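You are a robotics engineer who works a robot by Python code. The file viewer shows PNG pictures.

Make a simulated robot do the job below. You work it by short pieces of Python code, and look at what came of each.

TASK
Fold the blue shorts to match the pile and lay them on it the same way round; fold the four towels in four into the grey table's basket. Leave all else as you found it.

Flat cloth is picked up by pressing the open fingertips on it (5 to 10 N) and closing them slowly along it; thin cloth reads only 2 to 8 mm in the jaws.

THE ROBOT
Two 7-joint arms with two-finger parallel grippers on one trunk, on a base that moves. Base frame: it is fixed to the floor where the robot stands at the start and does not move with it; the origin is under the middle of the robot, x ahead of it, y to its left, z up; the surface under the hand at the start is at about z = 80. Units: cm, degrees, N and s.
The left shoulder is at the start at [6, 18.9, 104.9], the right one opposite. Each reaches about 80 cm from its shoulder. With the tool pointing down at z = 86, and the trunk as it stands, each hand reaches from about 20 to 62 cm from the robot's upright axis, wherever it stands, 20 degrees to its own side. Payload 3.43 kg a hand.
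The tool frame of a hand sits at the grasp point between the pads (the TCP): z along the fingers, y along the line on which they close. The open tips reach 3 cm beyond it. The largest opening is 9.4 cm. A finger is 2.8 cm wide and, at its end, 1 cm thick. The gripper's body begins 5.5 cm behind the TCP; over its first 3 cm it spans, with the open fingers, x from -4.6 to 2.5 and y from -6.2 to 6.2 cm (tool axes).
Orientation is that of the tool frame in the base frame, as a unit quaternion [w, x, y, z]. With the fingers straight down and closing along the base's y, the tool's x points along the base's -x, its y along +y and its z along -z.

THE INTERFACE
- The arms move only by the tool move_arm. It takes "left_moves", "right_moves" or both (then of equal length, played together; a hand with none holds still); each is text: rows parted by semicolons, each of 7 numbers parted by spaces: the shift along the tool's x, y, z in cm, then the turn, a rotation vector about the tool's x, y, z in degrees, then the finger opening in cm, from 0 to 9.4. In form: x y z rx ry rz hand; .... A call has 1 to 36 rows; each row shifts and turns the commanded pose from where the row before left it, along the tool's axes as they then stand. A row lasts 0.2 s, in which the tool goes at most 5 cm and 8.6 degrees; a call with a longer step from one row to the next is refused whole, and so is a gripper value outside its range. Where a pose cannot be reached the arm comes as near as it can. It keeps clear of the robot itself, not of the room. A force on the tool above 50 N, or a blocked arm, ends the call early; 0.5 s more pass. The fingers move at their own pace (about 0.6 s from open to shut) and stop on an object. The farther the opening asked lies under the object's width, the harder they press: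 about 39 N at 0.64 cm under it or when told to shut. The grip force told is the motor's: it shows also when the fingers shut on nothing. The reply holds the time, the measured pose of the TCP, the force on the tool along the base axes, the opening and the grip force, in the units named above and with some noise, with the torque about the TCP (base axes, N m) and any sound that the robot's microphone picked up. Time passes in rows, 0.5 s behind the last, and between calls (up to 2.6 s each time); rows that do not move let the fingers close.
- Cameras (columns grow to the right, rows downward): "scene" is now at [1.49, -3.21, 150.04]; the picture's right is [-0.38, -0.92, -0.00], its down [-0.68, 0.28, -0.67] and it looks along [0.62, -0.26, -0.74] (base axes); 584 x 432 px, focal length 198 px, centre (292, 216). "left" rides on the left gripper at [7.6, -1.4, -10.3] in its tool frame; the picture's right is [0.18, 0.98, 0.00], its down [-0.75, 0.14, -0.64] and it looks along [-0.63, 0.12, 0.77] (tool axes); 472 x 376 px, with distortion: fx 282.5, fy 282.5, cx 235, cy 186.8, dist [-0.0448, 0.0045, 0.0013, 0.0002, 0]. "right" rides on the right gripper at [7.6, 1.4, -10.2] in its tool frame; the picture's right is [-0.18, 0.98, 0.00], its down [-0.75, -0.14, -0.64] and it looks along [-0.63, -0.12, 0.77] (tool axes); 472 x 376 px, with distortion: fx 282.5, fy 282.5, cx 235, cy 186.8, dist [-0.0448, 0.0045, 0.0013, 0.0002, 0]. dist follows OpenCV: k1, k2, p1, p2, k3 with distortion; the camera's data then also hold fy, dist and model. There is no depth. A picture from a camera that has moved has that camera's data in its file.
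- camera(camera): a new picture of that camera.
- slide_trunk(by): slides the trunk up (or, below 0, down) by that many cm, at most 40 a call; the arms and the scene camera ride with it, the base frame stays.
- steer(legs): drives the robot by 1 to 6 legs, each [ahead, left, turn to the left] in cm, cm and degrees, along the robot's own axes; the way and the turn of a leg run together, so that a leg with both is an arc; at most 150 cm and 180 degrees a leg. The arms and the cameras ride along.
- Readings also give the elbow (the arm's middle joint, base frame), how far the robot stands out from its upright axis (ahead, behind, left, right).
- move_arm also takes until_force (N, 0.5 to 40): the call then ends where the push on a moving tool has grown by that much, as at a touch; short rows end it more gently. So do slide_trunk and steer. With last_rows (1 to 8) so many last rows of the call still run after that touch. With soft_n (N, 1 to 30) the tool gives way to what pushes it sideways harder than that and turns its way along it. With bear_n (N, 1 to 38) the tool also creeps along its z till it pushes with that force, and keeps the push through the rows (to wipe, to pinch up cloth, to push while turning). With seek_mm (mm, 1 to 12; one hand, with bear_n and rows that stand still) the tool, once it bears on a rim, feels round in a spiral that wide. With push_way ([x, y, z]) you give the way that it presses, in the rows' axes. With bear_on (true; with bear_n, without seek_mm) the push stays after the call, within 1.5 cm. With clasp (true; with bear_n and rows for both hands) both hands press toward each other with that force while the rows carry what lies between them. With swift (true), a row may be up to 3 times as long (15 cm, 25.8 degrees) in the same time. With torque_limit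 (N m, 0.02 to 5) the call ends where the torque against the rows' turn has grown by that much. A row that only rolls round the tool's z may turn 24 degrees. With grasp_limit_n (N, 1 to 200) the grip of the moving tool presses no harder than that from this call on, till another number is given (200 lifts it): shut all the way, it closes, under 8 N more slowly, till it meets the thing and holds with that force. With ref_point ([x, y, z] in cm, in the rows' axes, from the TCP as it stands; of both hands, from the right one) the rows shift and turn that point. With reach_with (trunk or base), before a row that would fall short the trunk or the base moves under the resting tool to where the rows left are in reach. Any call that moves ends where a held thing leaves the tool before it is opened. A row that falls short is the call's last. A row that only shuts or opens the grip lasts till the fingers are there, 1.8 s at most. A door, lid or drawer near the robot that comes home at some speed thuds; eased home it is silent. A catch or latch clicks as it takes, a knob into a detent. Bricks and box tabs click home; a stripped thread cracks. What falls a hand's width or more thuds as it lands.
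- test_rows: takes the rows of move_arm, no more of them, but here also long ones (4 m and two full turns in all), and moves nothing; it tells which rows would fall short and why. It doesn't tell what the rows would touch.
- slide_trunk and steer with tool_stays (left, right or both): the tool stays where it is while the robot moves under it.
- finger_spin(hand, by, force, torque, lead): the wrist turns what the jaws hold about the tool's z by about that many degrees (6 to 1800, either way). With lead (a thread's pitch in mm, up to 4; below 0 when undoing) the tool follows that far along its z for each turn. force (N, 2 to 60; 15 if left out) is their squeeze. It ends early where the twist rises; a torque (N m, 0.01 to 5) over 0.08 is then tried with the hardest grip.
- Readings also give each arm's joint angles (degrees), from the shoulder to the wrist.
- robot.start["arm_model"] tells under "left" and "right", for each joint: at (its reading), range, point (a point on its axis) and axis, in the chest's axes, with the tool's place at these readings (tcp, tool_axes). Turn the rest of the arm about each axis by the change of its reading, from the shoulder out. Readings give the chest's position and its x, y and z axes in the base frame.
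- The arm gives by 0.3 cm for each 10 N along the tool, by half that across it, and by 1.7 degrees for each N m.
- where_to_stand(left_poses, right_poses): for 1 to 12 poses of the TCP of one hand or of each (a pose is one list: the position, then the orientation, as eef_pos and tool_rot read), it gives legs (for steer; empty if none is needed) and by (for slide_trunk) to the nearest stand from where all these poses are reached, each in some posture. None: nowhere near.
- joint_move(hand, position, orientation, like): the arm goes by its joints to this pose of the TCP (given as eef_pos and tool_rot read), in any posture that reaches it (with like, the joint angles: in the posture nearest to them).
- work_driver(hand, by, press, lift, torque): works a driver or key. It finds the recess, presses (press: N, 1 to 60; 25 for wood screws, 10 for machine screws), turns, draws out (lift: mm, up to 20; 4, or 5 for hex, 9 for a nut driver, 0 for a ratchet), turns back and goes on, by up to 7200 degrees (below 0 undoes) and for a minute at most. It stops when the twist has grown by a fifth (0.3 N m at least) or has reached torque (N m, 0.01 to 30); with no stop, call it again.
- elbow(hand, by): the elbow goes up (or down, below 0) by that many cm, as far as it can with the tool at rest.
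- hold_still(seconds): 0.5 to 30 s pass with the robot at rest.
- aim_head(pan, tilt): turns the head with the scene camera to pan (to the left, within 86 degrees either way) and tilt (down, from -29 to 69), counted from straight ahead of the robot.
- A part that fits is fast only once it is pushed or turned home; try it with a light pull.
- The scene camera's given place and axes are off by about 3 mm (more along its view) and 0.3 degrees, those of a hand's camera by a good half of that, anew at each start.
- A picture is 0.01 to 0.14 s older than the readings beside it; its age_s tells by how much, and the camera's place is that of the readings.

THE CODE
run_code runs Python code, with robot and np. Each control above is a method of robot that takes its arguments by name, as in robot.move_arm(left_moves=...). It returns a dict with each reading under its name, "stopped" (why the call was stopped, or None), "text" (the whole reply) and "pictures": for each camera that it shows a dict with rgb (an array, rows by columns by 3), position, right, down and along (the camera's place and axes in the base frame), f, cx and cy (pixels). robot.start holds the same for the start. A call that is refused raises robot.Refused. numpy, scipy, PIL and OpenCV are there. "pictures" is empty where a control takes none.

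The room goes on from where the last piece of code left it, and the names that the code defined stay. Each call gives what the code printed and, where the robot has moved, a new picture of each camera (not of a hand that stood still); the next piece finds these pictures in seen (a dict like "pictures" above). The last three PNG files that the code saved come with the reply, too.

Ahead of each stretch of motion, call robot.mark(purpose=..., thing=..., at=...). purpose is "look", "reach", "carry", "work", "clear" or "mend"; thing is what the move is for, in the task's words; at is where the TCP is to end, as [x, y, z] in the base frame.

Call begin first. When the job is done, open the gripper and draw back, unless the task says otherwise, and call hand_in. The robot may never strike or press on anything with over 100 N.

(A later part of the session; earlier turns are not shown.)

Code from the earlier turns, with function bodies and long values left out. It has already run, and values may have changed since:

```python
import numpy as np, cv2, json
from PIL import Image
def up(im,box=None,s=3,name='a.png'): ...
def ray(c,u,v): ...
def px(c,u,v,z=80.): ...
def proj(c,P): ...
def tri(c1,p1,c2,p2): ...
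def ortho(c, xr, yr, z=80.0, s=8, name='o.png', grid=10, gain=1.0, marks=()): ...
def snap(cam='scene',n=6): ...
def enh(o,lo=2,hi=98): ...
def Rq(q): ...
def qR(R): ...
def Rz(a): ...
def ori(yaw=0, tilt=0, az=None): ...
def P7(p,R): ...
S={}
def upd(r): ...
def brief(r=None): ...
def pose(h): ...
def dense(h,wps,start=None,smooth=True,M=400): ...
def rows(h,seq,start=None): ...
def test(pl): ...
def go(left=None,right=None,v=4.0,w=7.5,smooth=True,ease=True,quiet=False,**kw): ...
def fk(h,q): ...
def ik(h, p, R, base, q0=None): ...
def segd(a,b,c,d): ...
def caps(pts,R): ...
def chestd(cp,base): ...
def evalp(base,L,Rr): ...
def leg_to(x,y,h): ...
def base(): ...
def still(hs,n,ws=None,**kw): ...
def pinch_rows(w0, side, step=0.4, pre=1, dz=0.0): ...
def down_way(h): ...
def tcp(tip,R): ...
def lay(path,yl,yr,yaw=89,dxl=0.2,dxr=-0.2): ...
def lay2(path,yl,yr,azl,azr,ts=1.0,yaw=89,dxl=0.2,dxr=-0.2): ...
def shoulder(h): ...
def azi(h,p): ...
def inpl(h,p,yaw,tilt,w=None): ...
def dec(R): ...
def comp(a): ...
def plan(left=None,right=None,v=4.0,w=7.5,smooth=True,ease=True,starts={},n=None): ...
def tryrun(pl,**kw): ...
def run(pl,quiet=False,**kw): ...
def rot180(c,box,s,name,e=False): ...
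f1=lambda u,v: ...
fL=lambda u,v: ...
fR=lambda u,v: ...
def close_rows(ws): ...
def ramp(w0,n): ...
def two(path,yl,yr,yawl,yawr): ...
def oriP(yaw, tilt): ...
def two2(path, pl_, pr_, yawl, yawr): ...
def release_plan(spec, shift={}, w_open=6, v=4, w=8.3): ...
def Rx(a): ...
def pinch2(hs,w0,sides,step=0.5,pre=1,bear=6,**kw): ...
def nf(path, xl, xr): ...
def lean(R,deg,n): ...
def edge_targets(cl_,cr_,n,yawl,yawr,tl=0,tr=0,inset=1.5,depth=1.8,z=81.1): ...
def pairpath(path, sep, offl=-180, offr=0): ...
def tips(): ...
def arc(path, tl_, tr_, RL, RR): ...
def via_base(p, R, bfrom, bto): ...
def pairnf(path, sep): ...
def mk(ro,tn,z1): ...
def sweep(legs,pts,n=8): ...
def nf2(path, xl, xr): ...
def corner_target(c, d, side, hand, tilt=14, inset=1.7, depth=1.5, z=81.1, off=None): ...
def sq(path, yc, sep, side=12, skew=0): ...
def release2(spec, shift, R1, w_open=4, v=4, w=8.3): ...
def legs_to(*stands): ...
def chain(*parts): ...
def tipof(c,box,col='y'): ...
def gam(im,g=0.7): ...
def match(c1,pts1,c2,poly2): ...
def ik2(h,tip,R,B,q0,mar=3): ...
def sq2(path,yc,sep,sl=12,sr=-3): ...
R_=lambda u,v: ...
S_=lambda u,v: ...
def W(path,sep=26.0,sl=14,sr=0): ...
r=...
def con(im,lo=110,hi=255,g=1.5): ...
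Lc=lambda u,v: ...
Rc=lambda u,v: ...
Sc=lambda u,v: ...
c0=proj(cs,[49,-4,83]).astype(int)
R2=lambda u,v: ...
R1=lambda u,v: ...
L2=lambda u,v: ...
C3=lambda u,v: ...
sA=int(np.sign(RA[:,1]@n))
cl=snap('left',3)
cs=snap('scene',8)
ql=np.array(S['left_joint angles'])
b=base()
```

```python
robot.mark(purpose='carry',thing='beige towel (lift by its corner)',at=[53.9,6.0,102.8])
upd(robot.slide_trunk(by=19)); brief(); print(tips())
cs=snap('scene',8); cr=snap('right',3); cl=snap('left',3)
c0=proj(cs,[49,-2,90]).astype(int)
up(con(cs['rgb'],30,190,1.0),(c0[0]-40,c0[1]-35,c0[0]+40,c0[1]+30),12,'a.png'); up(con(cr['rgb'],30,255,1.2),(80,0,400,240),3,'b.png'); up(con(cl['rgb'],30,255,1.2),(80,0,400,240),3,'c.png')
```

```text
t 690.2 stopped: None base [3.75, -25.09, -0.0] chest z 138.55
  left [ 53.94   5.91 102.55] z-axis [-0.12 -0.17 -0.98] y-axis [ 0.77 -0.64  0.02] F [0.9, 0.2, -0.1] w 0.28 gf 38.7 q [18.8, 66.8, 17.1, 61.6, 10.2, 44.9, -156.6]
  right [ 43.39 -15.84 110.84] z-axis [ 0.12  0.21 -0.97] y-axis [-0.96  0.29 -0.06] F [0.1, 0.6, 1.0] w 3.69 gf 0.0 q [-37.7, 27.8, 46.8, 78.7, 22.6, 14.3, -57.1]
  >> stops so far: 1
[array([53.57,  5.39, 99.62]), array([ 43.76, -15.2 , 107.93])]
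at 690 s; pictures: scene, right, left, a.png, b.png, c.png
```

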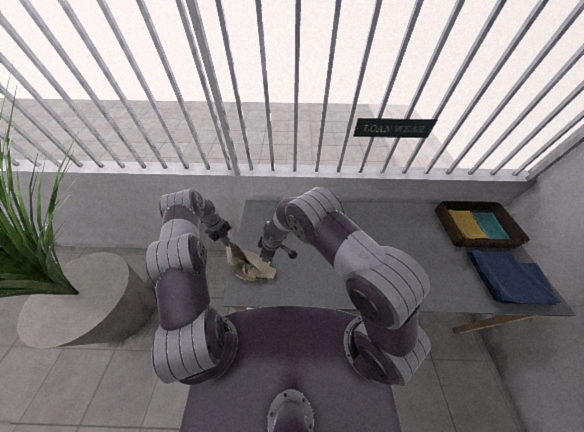

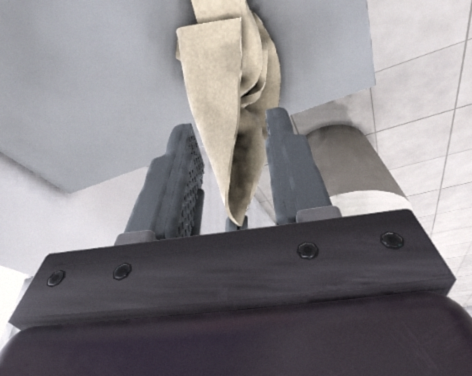

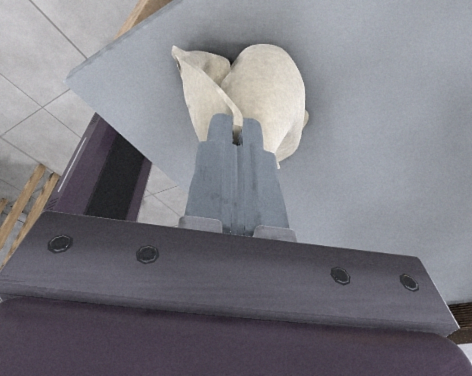

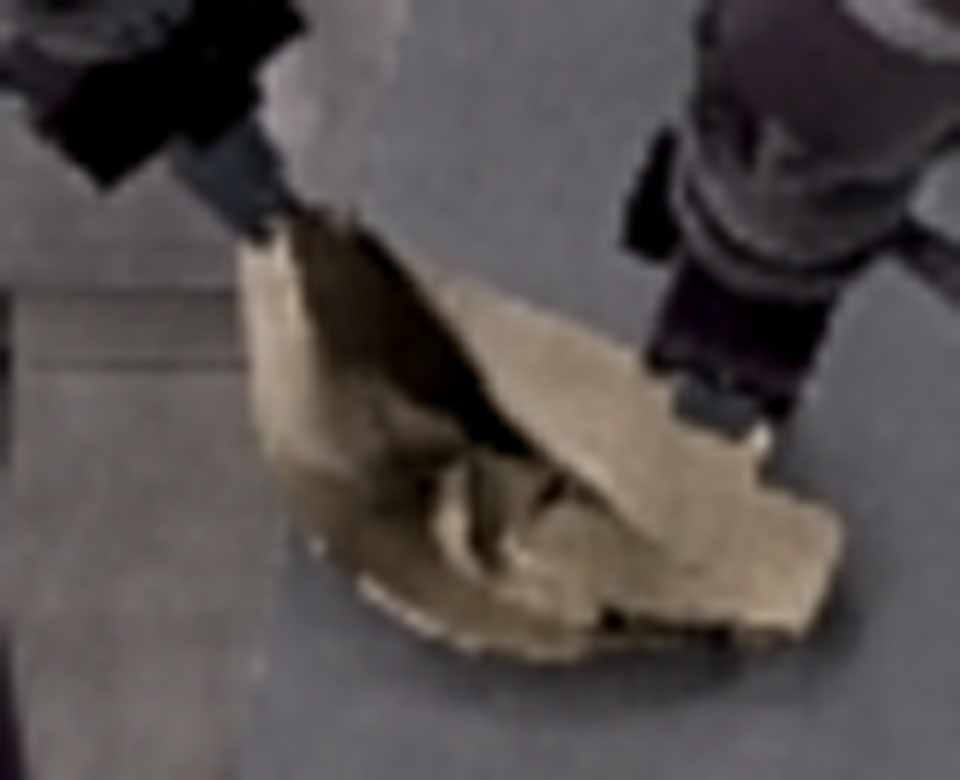

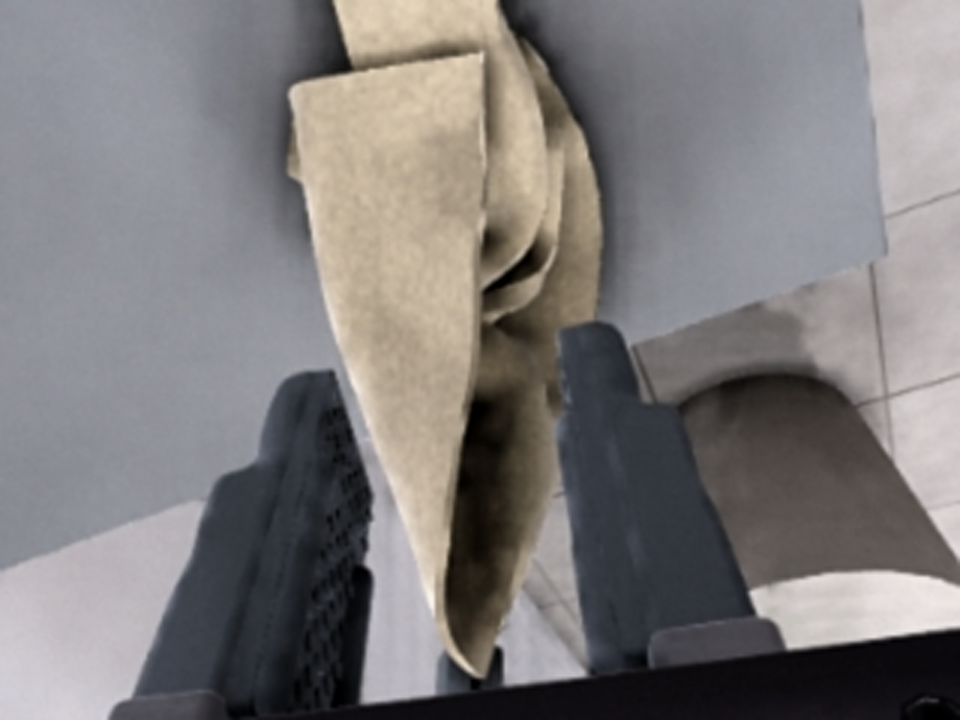

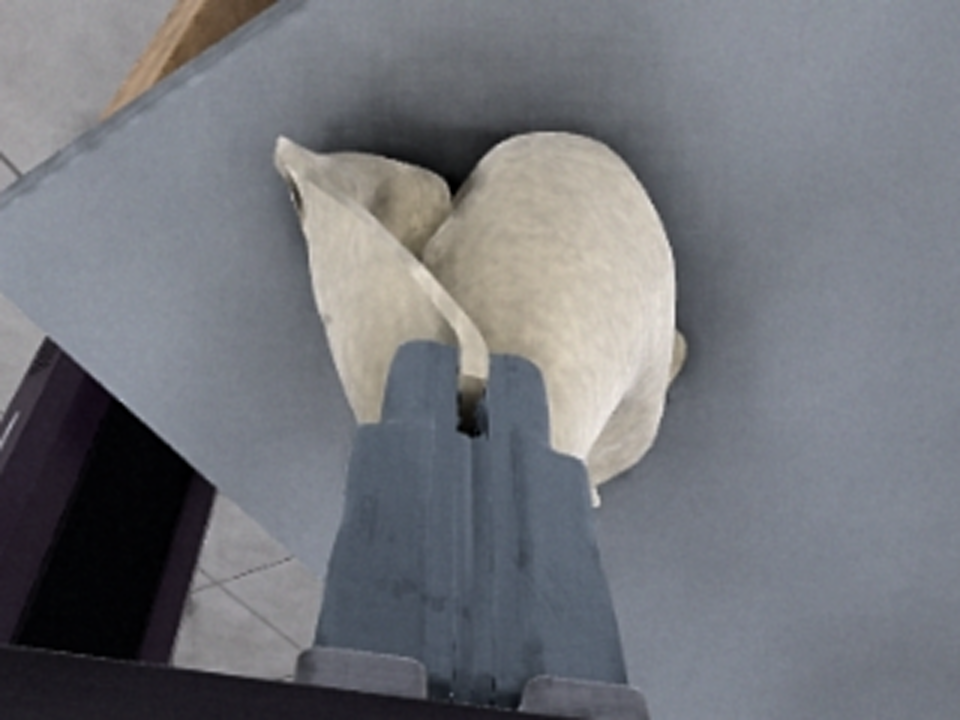

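```python
b=base(); ql=np.array(S['left_joint angles']); qr=np.array(S['right_joint angles'])
for tip in ([58,-12,121],[61,-14,121],[58,-16,124],[61,-10,119]):
    for yw,t,az in ((-85,15,85),(-85,18,60),(-85,22,45)):
        R=ori(yw,t,az); q,e,_=ik('left',tcp(tip,R),R,b,np.array([-5,30,20,80,-10,45,-90.])); print(tip,yw,t,az,np.round(q),round(e,1))
for tip in ([54,-19,96],[57,-21,98]):
  for yw in (30,50,70):
    for t in (45,55,65):
        R=oriP(yw,t); q,dev,_=ik2('right',tip,R,b,np.array([-20,50,25,80,110,35,-140.])); q2,e2,_=ik('right',tcp(tip,R),R,b,np.array([-20,60,25,80,-30,-40,-10.])); print('R',tip,yw,t,np.round(q),np.round(np.linalg.norm(dev)),np.round(q2),round(e2,1))
```

```text
[58, -12, 121] -85 15 85 [-14.  50.  -7.  86. -18.  55. -60.] 0.0
[58, -12, 121] -85 18 60 [-15.  32.  23.  77. -24.  47. -53.] 0.0
[58, -12, 121] -85 22 45 [-16.  25.  30.  80. -32.  39. -45.] 0.0
[61, -14, 121] -85 15 85 [-15.  56. -12.  82. -18.  55. -60.] 1.4
[61, -14, 121] -85 18 60 [-17.  40.  18.  68. -22.  52. -55.] 0.0
[61, -14, 121] -85 22 45 [-18.  33.  24.  73. -29.  43. -47.] 0.0
[58, -16, 124] -85 15 85 [-18.  49. -12.  89. -18.  55. -57.] 1.6
[58, -16, 124] -85 18 60 [-20.  33.  19.  74. -22.  54. -52.] 0.0
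[58, -16, 124] -85 22 45 [-21.  26.  25.  78. -29.  45. -44.] 0.0
[61, -10, 119] -85 15 85 [-11.  58. -12.  81. -18.  55. -63.] 0.3
[61, -10, 119] -85 18 60 [-12.  39.  21.  70. -24.  47. -57.] 0.0
[61, -10, 119] -85 22 45 [-13.  32.  28.  74. -31.  38. -49.] 0.0
R [54, -19, 96] 30 45 [ -27.   45.   92.   17.  161.   19. -164.] 4.0 [-29.  67.  30.  82.  -1. -44.   0.] 0.0
R [54, -19, 96] 30 55 [ -25.   51.   92.   17.  161.   34. -167.] 6.0 [-29.  70.  34.  79.  -1. -59.   0.] 0.0
R [54, -19, 96] 30 65 [ -23.   61.   92.    9.  161.   47. -169.] 8.0 [-29.  76.  36.  74.  -1. -71.   0.] 0.0
R [54, -19, 96] 50 45 [ -20.   55.   58.   54.  142.   35. -169.] 0.0 [-20.  69.  27.  80. -32. -42.   3.] 0.0
R [54, -19, 96] 50 55 [ -18.   56.   73.   37.  141.   44. -169.] 0.0 [-18.  72.  30.  78. -32. -55.  -0.] 0.0
R [54, -19, 96] 50 65 [ -16.   63.   81.   19.  140.   52. -168.] 0.0 [-16.  78.  32.  73. -33. -67.  -2.] 0.0
R [54, -19, 96] 70 45 [ -14.   69.   31.   67.  111.   39. -162.] 0.0 [-14.  75.  18.  77. -66. -40.  14.] 0.0
R [54, -19, 96] 70 55 [ -10.   74.   32.   64.  113.   50. -168.] 0.0 [-10.  79.  20.  73. -65. -51.   9.] 0.0
R [54, -19, 96] 70 65 [  -9.   70.   77.    5.  103.   52. -149.] 3.0 [ -8.  85.  21.  67. -66. -62.   7.] 0.0
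R [57, -21, 98] 30 45 [ -24.   43.   92.   16.  161.   16. -166.] 1.0 [-24.  64.  29.  82.  -6. -40.   1.] 0.0
R [57, -21, 98] 30 55 [ -22.   48.   92.   17.  161.   32. -169.] 3.0 [-24.  68.  32.  80.  -6. -55.   0.] 0.0
R [57, -21, 98] 30 65 [ -20.   56.   92.   11.  161.   45. -169.] 5.0 [-23.  73.  35.  76.  -6. -69.  -0.] 0.0
R [57, -21, 98] 50 45 [ -16.   61.   39.   69.  137.   36. -169.] 0.0 [-16.  67.  24.  81. -40. -39.   7.] 0.0
R [57, -21, 98] 50 55 [ -13.   57.   59.   51.  136.   45. -169.] 0.0 [-13.  71.  27.  78. -38. -52.   3.] 0.0
R [57, -21, 98] 50 65 [ -11.   61.   75.   27.  134.   52. -166.] 0.0 [-11.  76.  29.  73. -39. -64.   1.] 0.0
R [57, -21, 98] 70 45 [ -10.   69.   26.   67.  101.   39. -155.] 0.0 [-10.  75.  14.  76. -76. -39.  22.] 0.0
R [57, -21, 98] 70 55 [  -7.   74.   28.   63.  106.   49. -162.] 0.0 [ -7.  78.  17.  72. -73. -50.  16.] 0.0
R [57, -21, 98] 70 65 [  -5.   68.   74.    5.   97.   52. -144.] 4.0 [ -4.  84.  18.  66. -72. -61.  13.] 0.0
at 690 s; pictures: none, as the robot has not moved
```

```python
A1=ori(-108,6,90); A2=ori(-76,18,65)
B1=ori(75,30,78); B2=oriP(70,48)
Lw=[(tcp([54.5,-3,113],A1),A1,0),(tcp([59,-14,123],A2),A2,0)]
Rw=[(tcp([48,-24,107],B1),B1,4.5),(tcp([53,-30,102.5],B2),B2,5)]
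pl=plan(left=Lw,right=Rw,v=2.8,w=6)
print(len(pl['left']),test(pl))
for h in pl:
    q=np.array(S[h+'_joint angles'])
    for p,R,w in pl[h][1::2]+pl[h][-1:]:
        q,e,_=ik(h,p,R,base(),q); print(h,np.round(q),round(e,2))
```

```text
13 every row is in reach
left [  15.   58.   19.   70.    6.   40. -145.] 0.0
left [   9.   48.   21.   77.   -1.   37. -127.] 0.0
left [   2.   40.   22.   82.   -8.   37. -106.] 0.0
left [ -4.  35.  21.  83. -15.  40. -85.] 0.0
left [-11.  34.  20.  80. -19.  46. -66.] 0.0
left [-16.  36.  17.  75. -22.  52. -49.] 0.0
left [-18.  36.  16.  73. -22.  54. -45.] 0.0
right [-31.  20.  61.  70.  38.  17. -78.] 0.0
right [-23.  15.  74.  61.  51.  23. -98.] 0.0
right [ -15.   15.   80.   54.   59.   30. -112.] 0.0
right [  -8.   19.   83.   47.   64.   36. -122.] 0.0
right [  -2.   25.   85.   40.   71.   41. -132.] 0.0
right [   3.   33.   86.   32.   78.   46. -139.] 0.0
right [   4.   36.   85.   31.   79.   47. -141.] 0.0
at 690 s; pictures: scene
```

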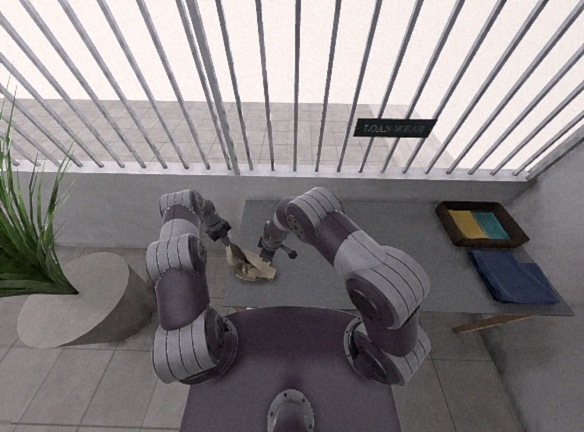

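```python
for h in pl: pl[h]+=[pl[h][-1]]*3
robot.mark(purpose='carry',thing='beige towel (hang it from its corner)',at=[float(x) for x in pl['left'][-1][0]])
run(pl); print(tips())
cs=snap('scene',10); cr=snap('right',3); cl=snap('left',3)
c0=proj(cs,[57,-17,100]).astype(int); print(c0)
up(con(cs['rgb'],30,190,1.0),(c0[0]-40,c0[1]-40,c0[0]+40,c0[1]+35),12,'a.png'); up(con(cr['rgb'],20,255,1.0),None,2,'b.png'); up(con(cl['rgb'],30,255,1.2),(80,0,400,240),3,'c.png')
```

```text
t 694.5 stopped: None base [3.75, -25.09, -0.0] chest z 138.18
  left [ 58.41 -14.87 125.89] z-axis [ 0.13  0.28 -0.95] y-axis [0.96 0.21 0.19] F [0.8, -1.0, -0.5] w 0.25 gf 38.5 q [-17.3, 35.1, 16.2, 74.2, -22.4, 54.1, -45.8]
  right [ 52.07 -32.11 104.63] z-axis [ 0.25  0.7  -0.67] y-axis [-0.94  0.34  0.  ] F [0.7, 1.7, 1.3] w 4.99 gf 0.0 q [3.4, 34.4, 82.4, 36.4, 80.9, 46.2, -143.0]
  >> left joints allow a turn about the tool's z of: [120.0, -220.0]
  >> right joints allow a turn about the tool's z of: [340.0, -40.0]
  >> stops so far: 1
[array([ 58.8 , -14.02, 123.04]), array([ 52.82, -30.01, 102.62])]
[275 237]
at 695 s; pictures: scene, right, left, a.png, b.png, c.png
```

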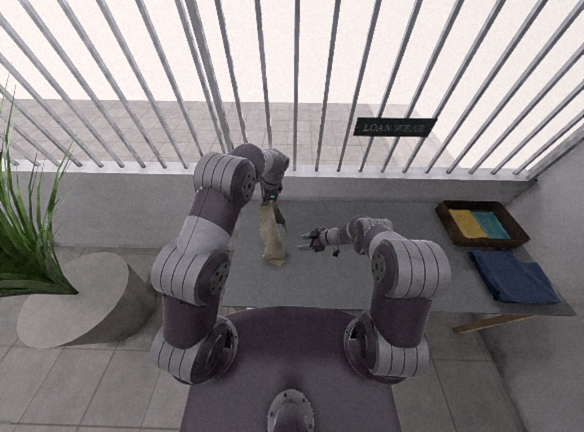

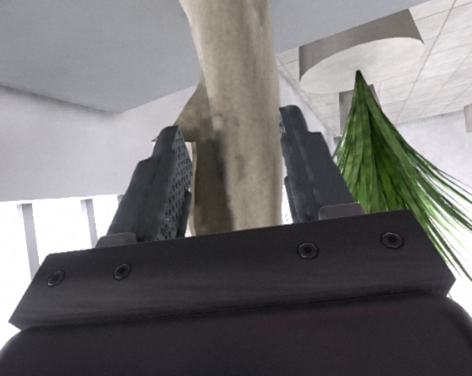

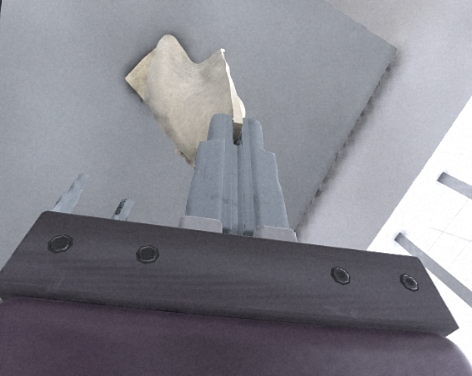

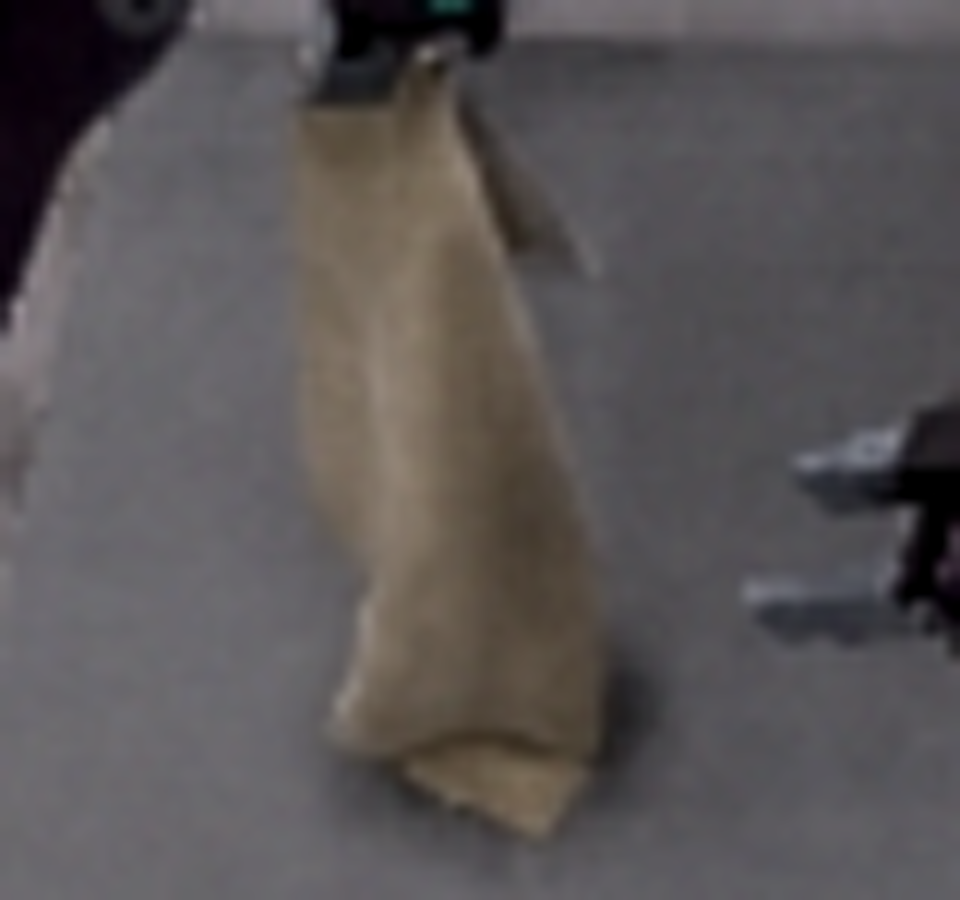

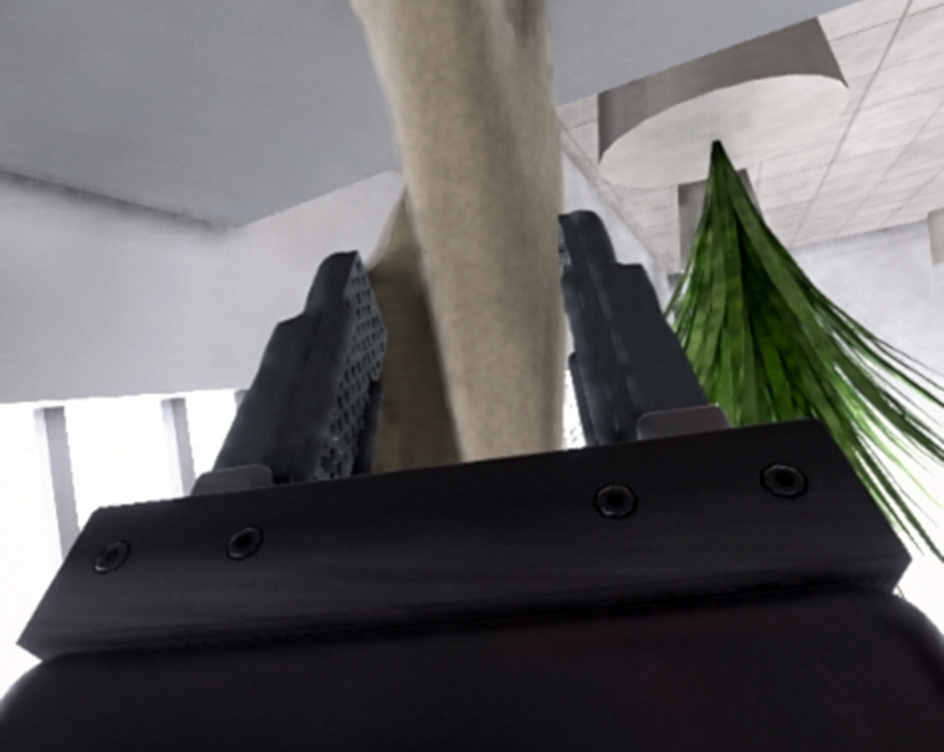

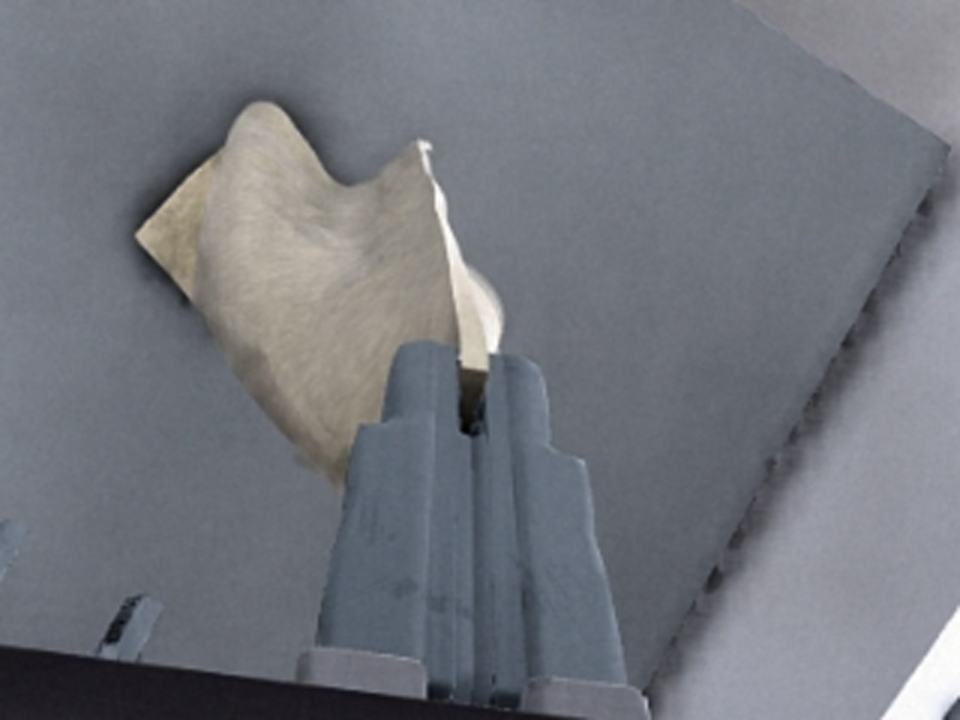

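```python
cs=snap('scene',12); cr=snap('right',5)
up(con(cs['rgb'],30,170,0.9),(255,195,300,245),20,'a.png'); up(con(cr['rgb'],20,255,0.9),(130,60,260,245),5,'b.png')
print(tri(cs,(284.4,219.5),cr,(153,141)))
```

```text
(array([ 67.69, -20.8 ,  98.85]), np.float64(1.8649510463425358))
at 698 s; pictures: a.png, b.png
```

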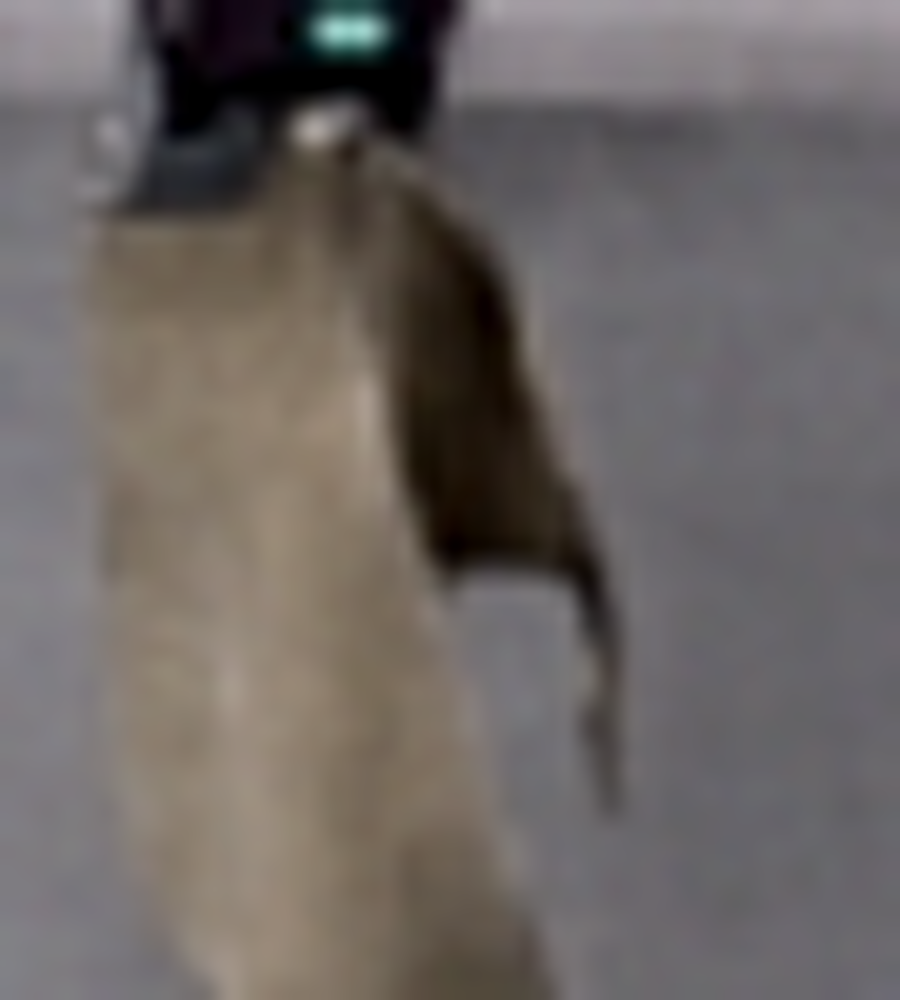

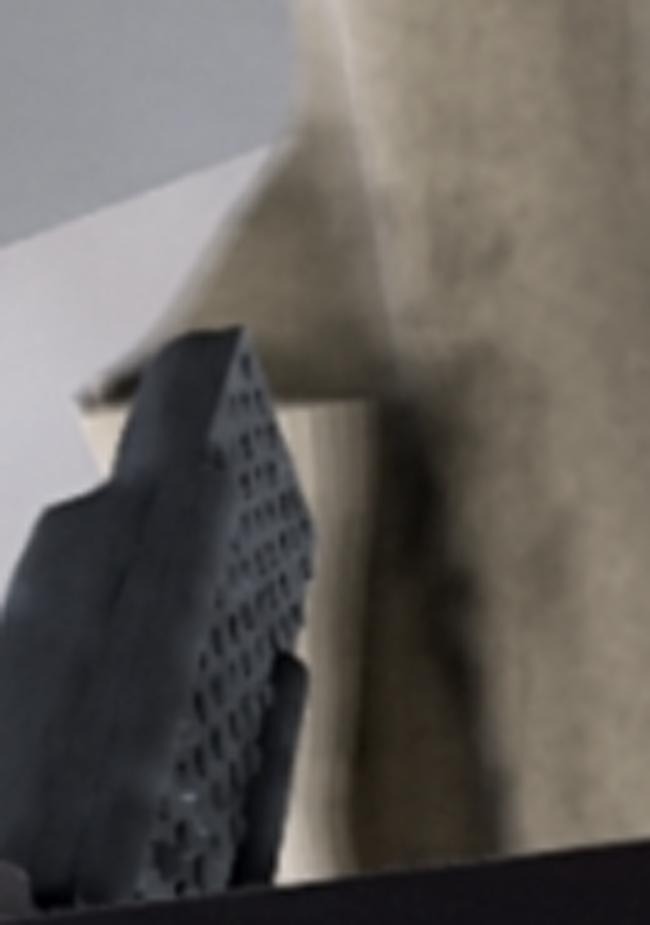

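```python
cs=snap('scene',12); cr=snap('right',5)
up(con(cs['rgb'],30,170,0.9),(255,195,300,245),20,'a.png'); up(con(cr['rgb'],20,255,0.9),(130,60,260,245),5,'b.png')
print(tri(cs,(285.0,235.3),cr,(205.2,139.6)))
```

```text
(array([ 58.84, -22.02,  99.92]), np.float64(1.1988251414876712))
at 699 s; pictures: a.png, b.png
```

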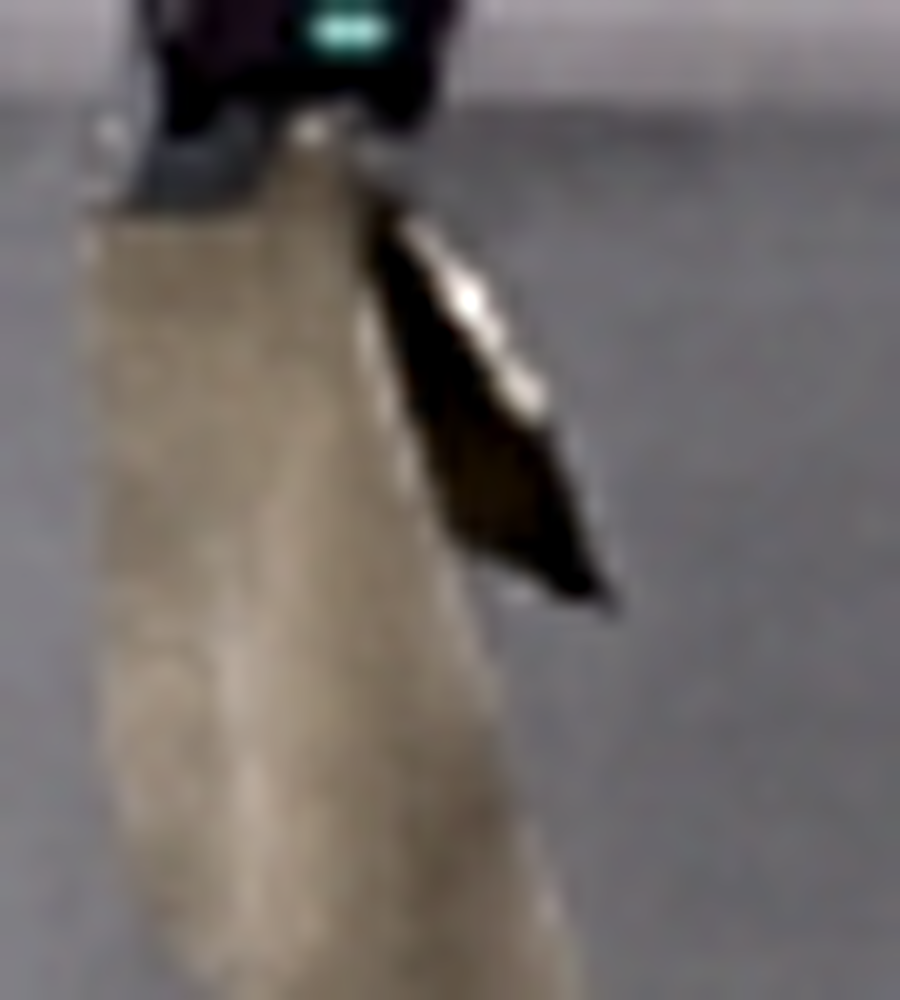

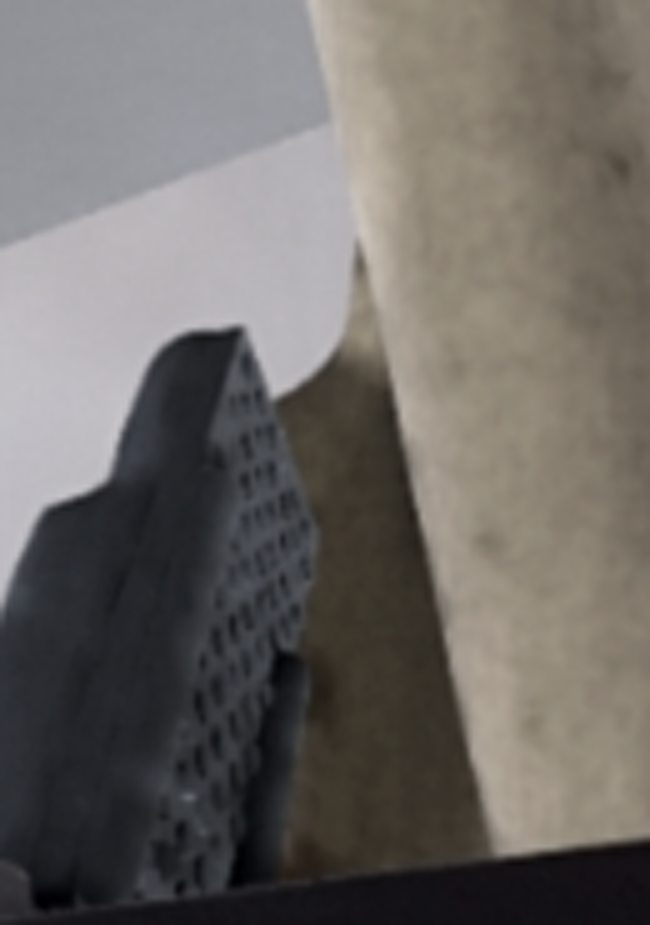

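```python
upd(robot.hold_still(seconds=5))
fr=[];fs=[]
for i in range(12):
    fr.append(robot.camera(camera='right')['pictures']['right']); fs.append(robot.camera(camera='scene')['pictures']['scene'])
def sheet(ims,box,s,cols,name,f=lambda x:x):
    T=[cv2.resize(f(im['rgb'])[box[1]:box[3],box[0]:box[2]],None,fx=s,fy=s,interpolation=cv2.INTER_CUBIC) for im in ims]
    Image.fromarray(np.vstack([np.hstack(T[i:i+cols]) for i in range(0,len(T),cols)])).save(name)
sheet(fr[::2],(130,60,260,245),2.6,3,'b.png',lambda x:con(x,20,255,0.9)); sheet(fs[::2],(255,195,300,245),8,3,'a.png',lambda x:con(x,30,170,0.9))
```

```text
at 704 s; pictures: scene, b.png, a.png
```

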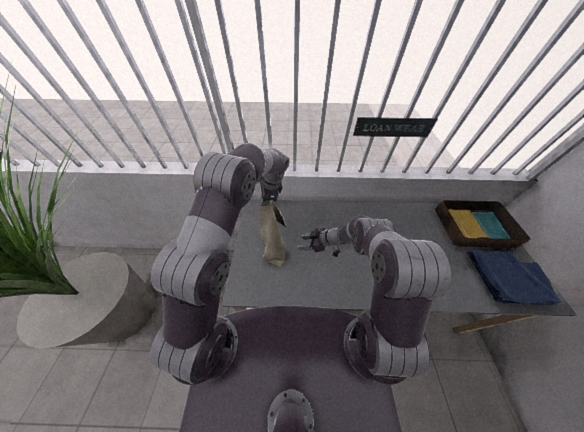

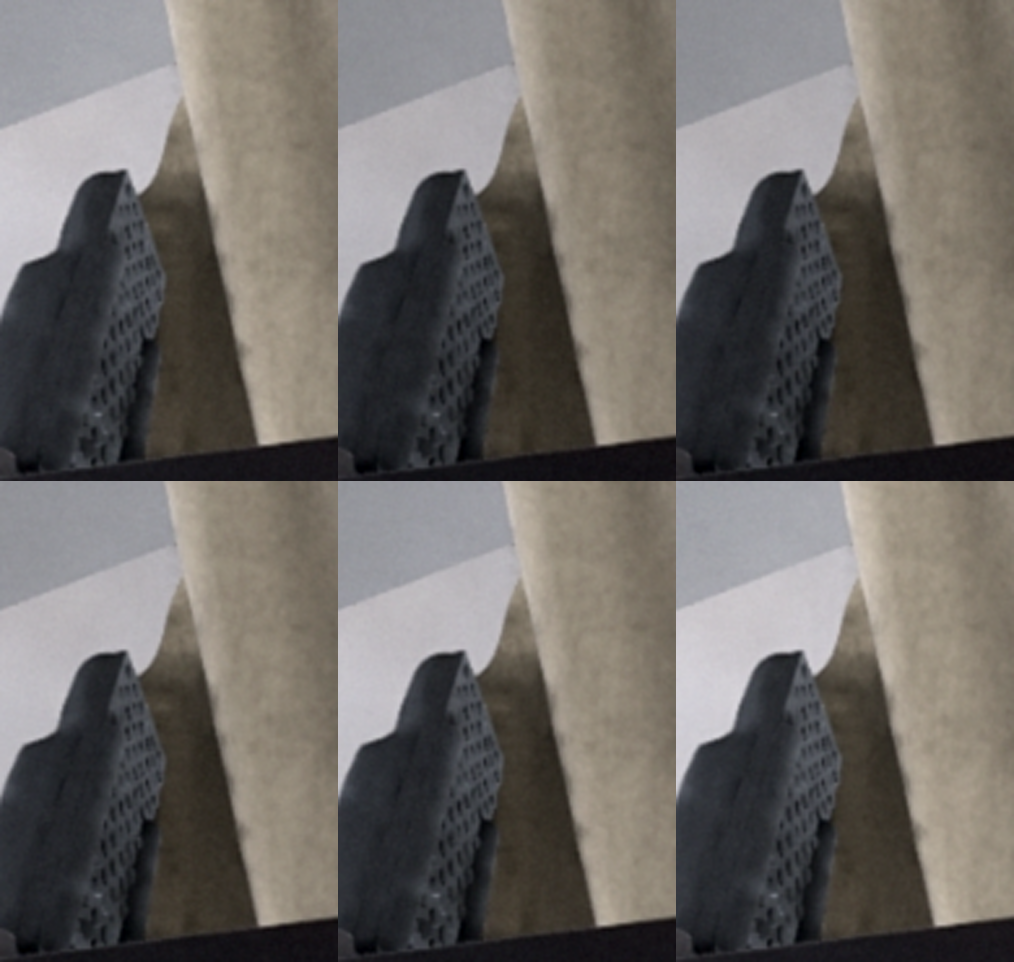

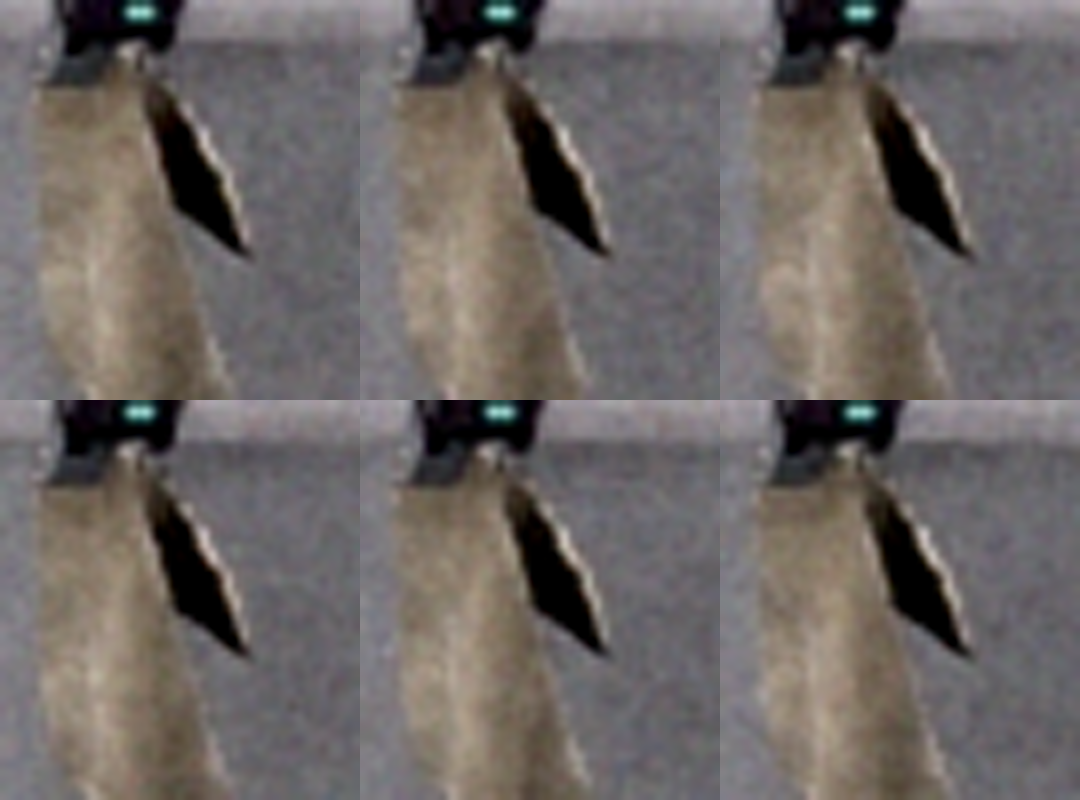

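```python
cs=snap('scene',12); crA=snap('right',4)
Bp=px(cs,286.1,227.2,99.6); print(Bp,np.linalg.norm(Bp-tips()[0]),proj(crA,Bp))
RC=oriP(66,55)
pre=Bp-6.0*np.array([np.cos(np.radians(66)),np.sin(np.radians(66)),0])+[0,0,3.5]; print(pre)
pl=plan(right=[(tcp(pre,RC),RC,5)],v=2.5,w=5)
fin=Bp+np.array([0.6,1.9,0.9]); print(test(plan(right=[(tcp(pre,RC),RC,5),(tcp(fin,RC),RC,3)],v=2.5,w=5)))
print(ik('right',tcp(fin,RC),RC,base(),np.array(S['right_joint angles']))[:2])
```

```text
[ 63.25 -22.25  99.6 ] 25.21677987152303 [170.03 142.47]
[ 60.81 -27.73 103.1 ]
every row is in reach
(array([  -7.7 ,   69.13,   51.56,   20.49,   88.03,   44.24, -130.01]), np.float64(0.001391309981389691))
at 704 s; pictures: scene
```

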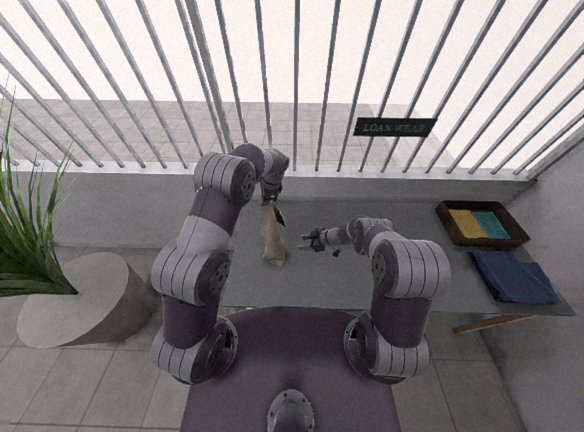

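```python
robot.mark(purpose='reach',thing='beige towel second corner',at=[float(x) for x in tcp(fin,RC)])
run(pl); print(tips())
cs=snap('scene',12); cr=snap('right',5)
up(con(cs['rgb'],30,170,0.9),(262,198,312,248),20,'a.png'); up(con(cr['rgb'],20,255,0.8),(150,50,330,245),5,'b.png')
```

```text
t 705.6 stopped: None base [3.75, -25.09, -0.0] chest z 138.18
  left [ 58.41 -14.88 125.87] z-axis [ 0.13  0.28 -0.95] y-axis [0.96 0.21 0.19] F [1.1, -1.0, -0.3] w 0.25 gf 38.9 q [-17.3, 35.1, 16.2, 74.3, -22.4, 54.1, -45.8]
  right [ 59.81 -29.98 104.8 ] z-axis [ 0.33  0.75 -0.57] y-axis [-0.91  0.41 -0.  ] F [1.0, 2.5, 1.2] w 4.99 gf 0.0 q [1.5, 52.4, 68.0, 24.7, 84.8, 49.5, -136.2]
  >> right joints allow a turn about the tool's z of: [330.0, -40.0]
  >> stops so far: 1
[array([ 58.79, -14.03, 123.02]), array([ 60.81, -27.73, 103.09])]
at 706 s; pictures: scene, right, a.png, b.png
```

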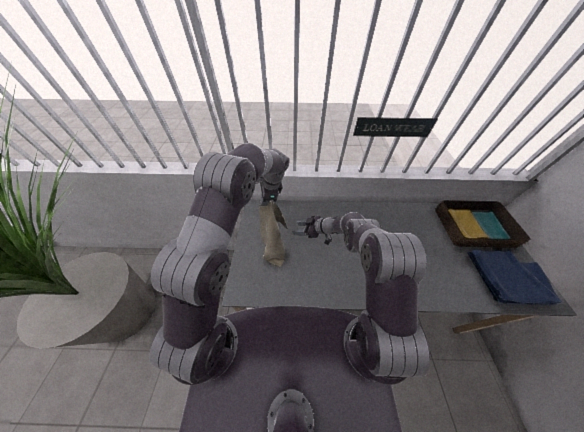

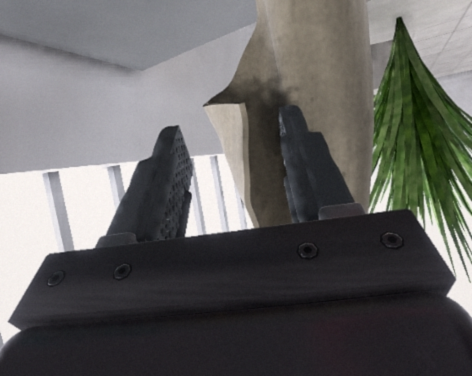

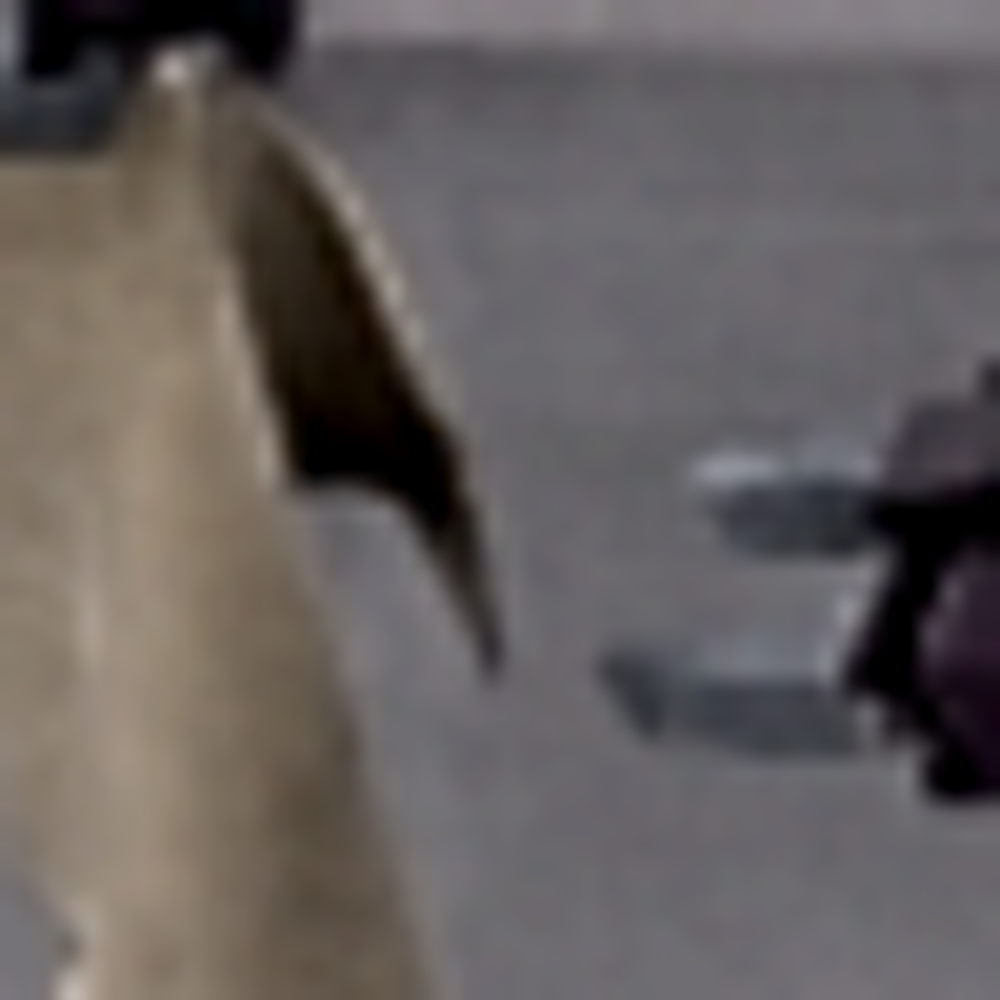

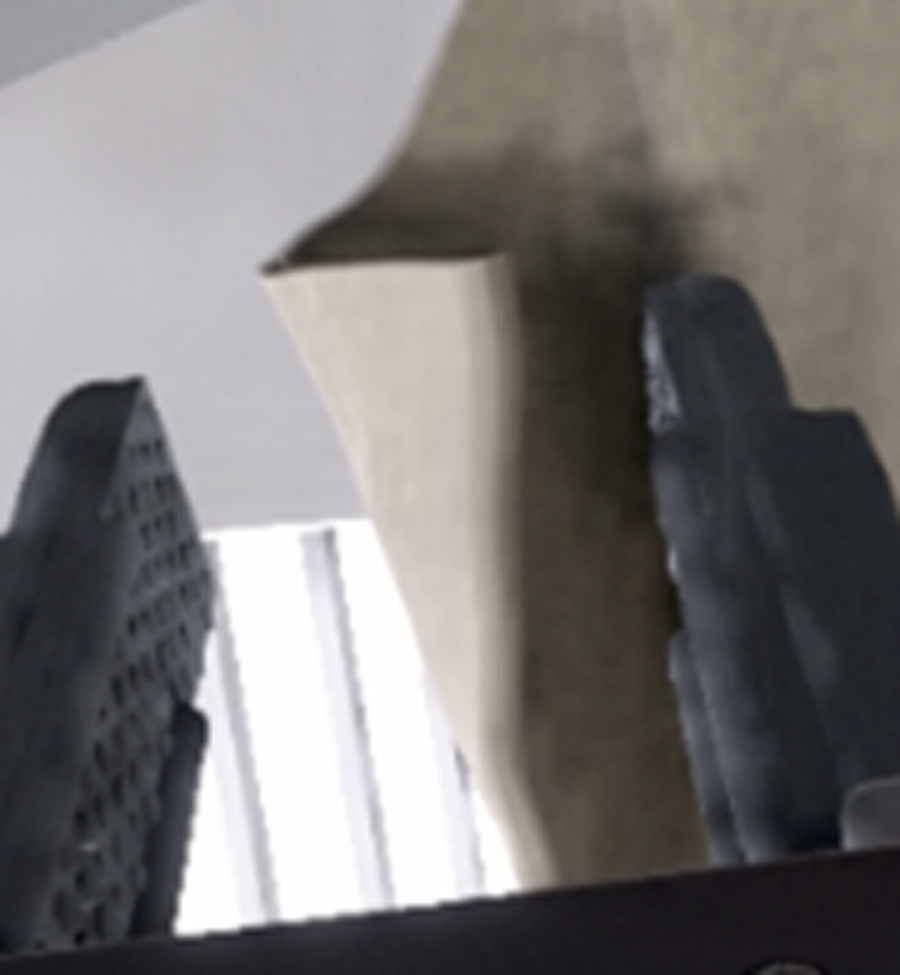

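```python
fr=[];fs=[];ts=[]
for i in range(12):
    r=robot.hold_still(seconds=0.7); ts.append(r['clock'])
    fr.append(robot.camera(camera='right')['pictures']['right']); fs.append(robot.camera(camera='scene')['pictures']['scene'])
upd(r); print(ts)
sheet(fr,(165,70,305,200),1.9,4,'b.png',lambda x:con(x,20,255,0.8)); sheet(fs,(266,200,304,240),7,4,'a.png',lambda x:con(x,30,170,0.9))
```

```text
[707.4, 708.2, 709.0, 709.8, 710.5, 711.3, 712.1, 712.9, 713.7, 714.5, 715.3, 716.1]
at 716 s; pictures: scene, b.png, a.png
```

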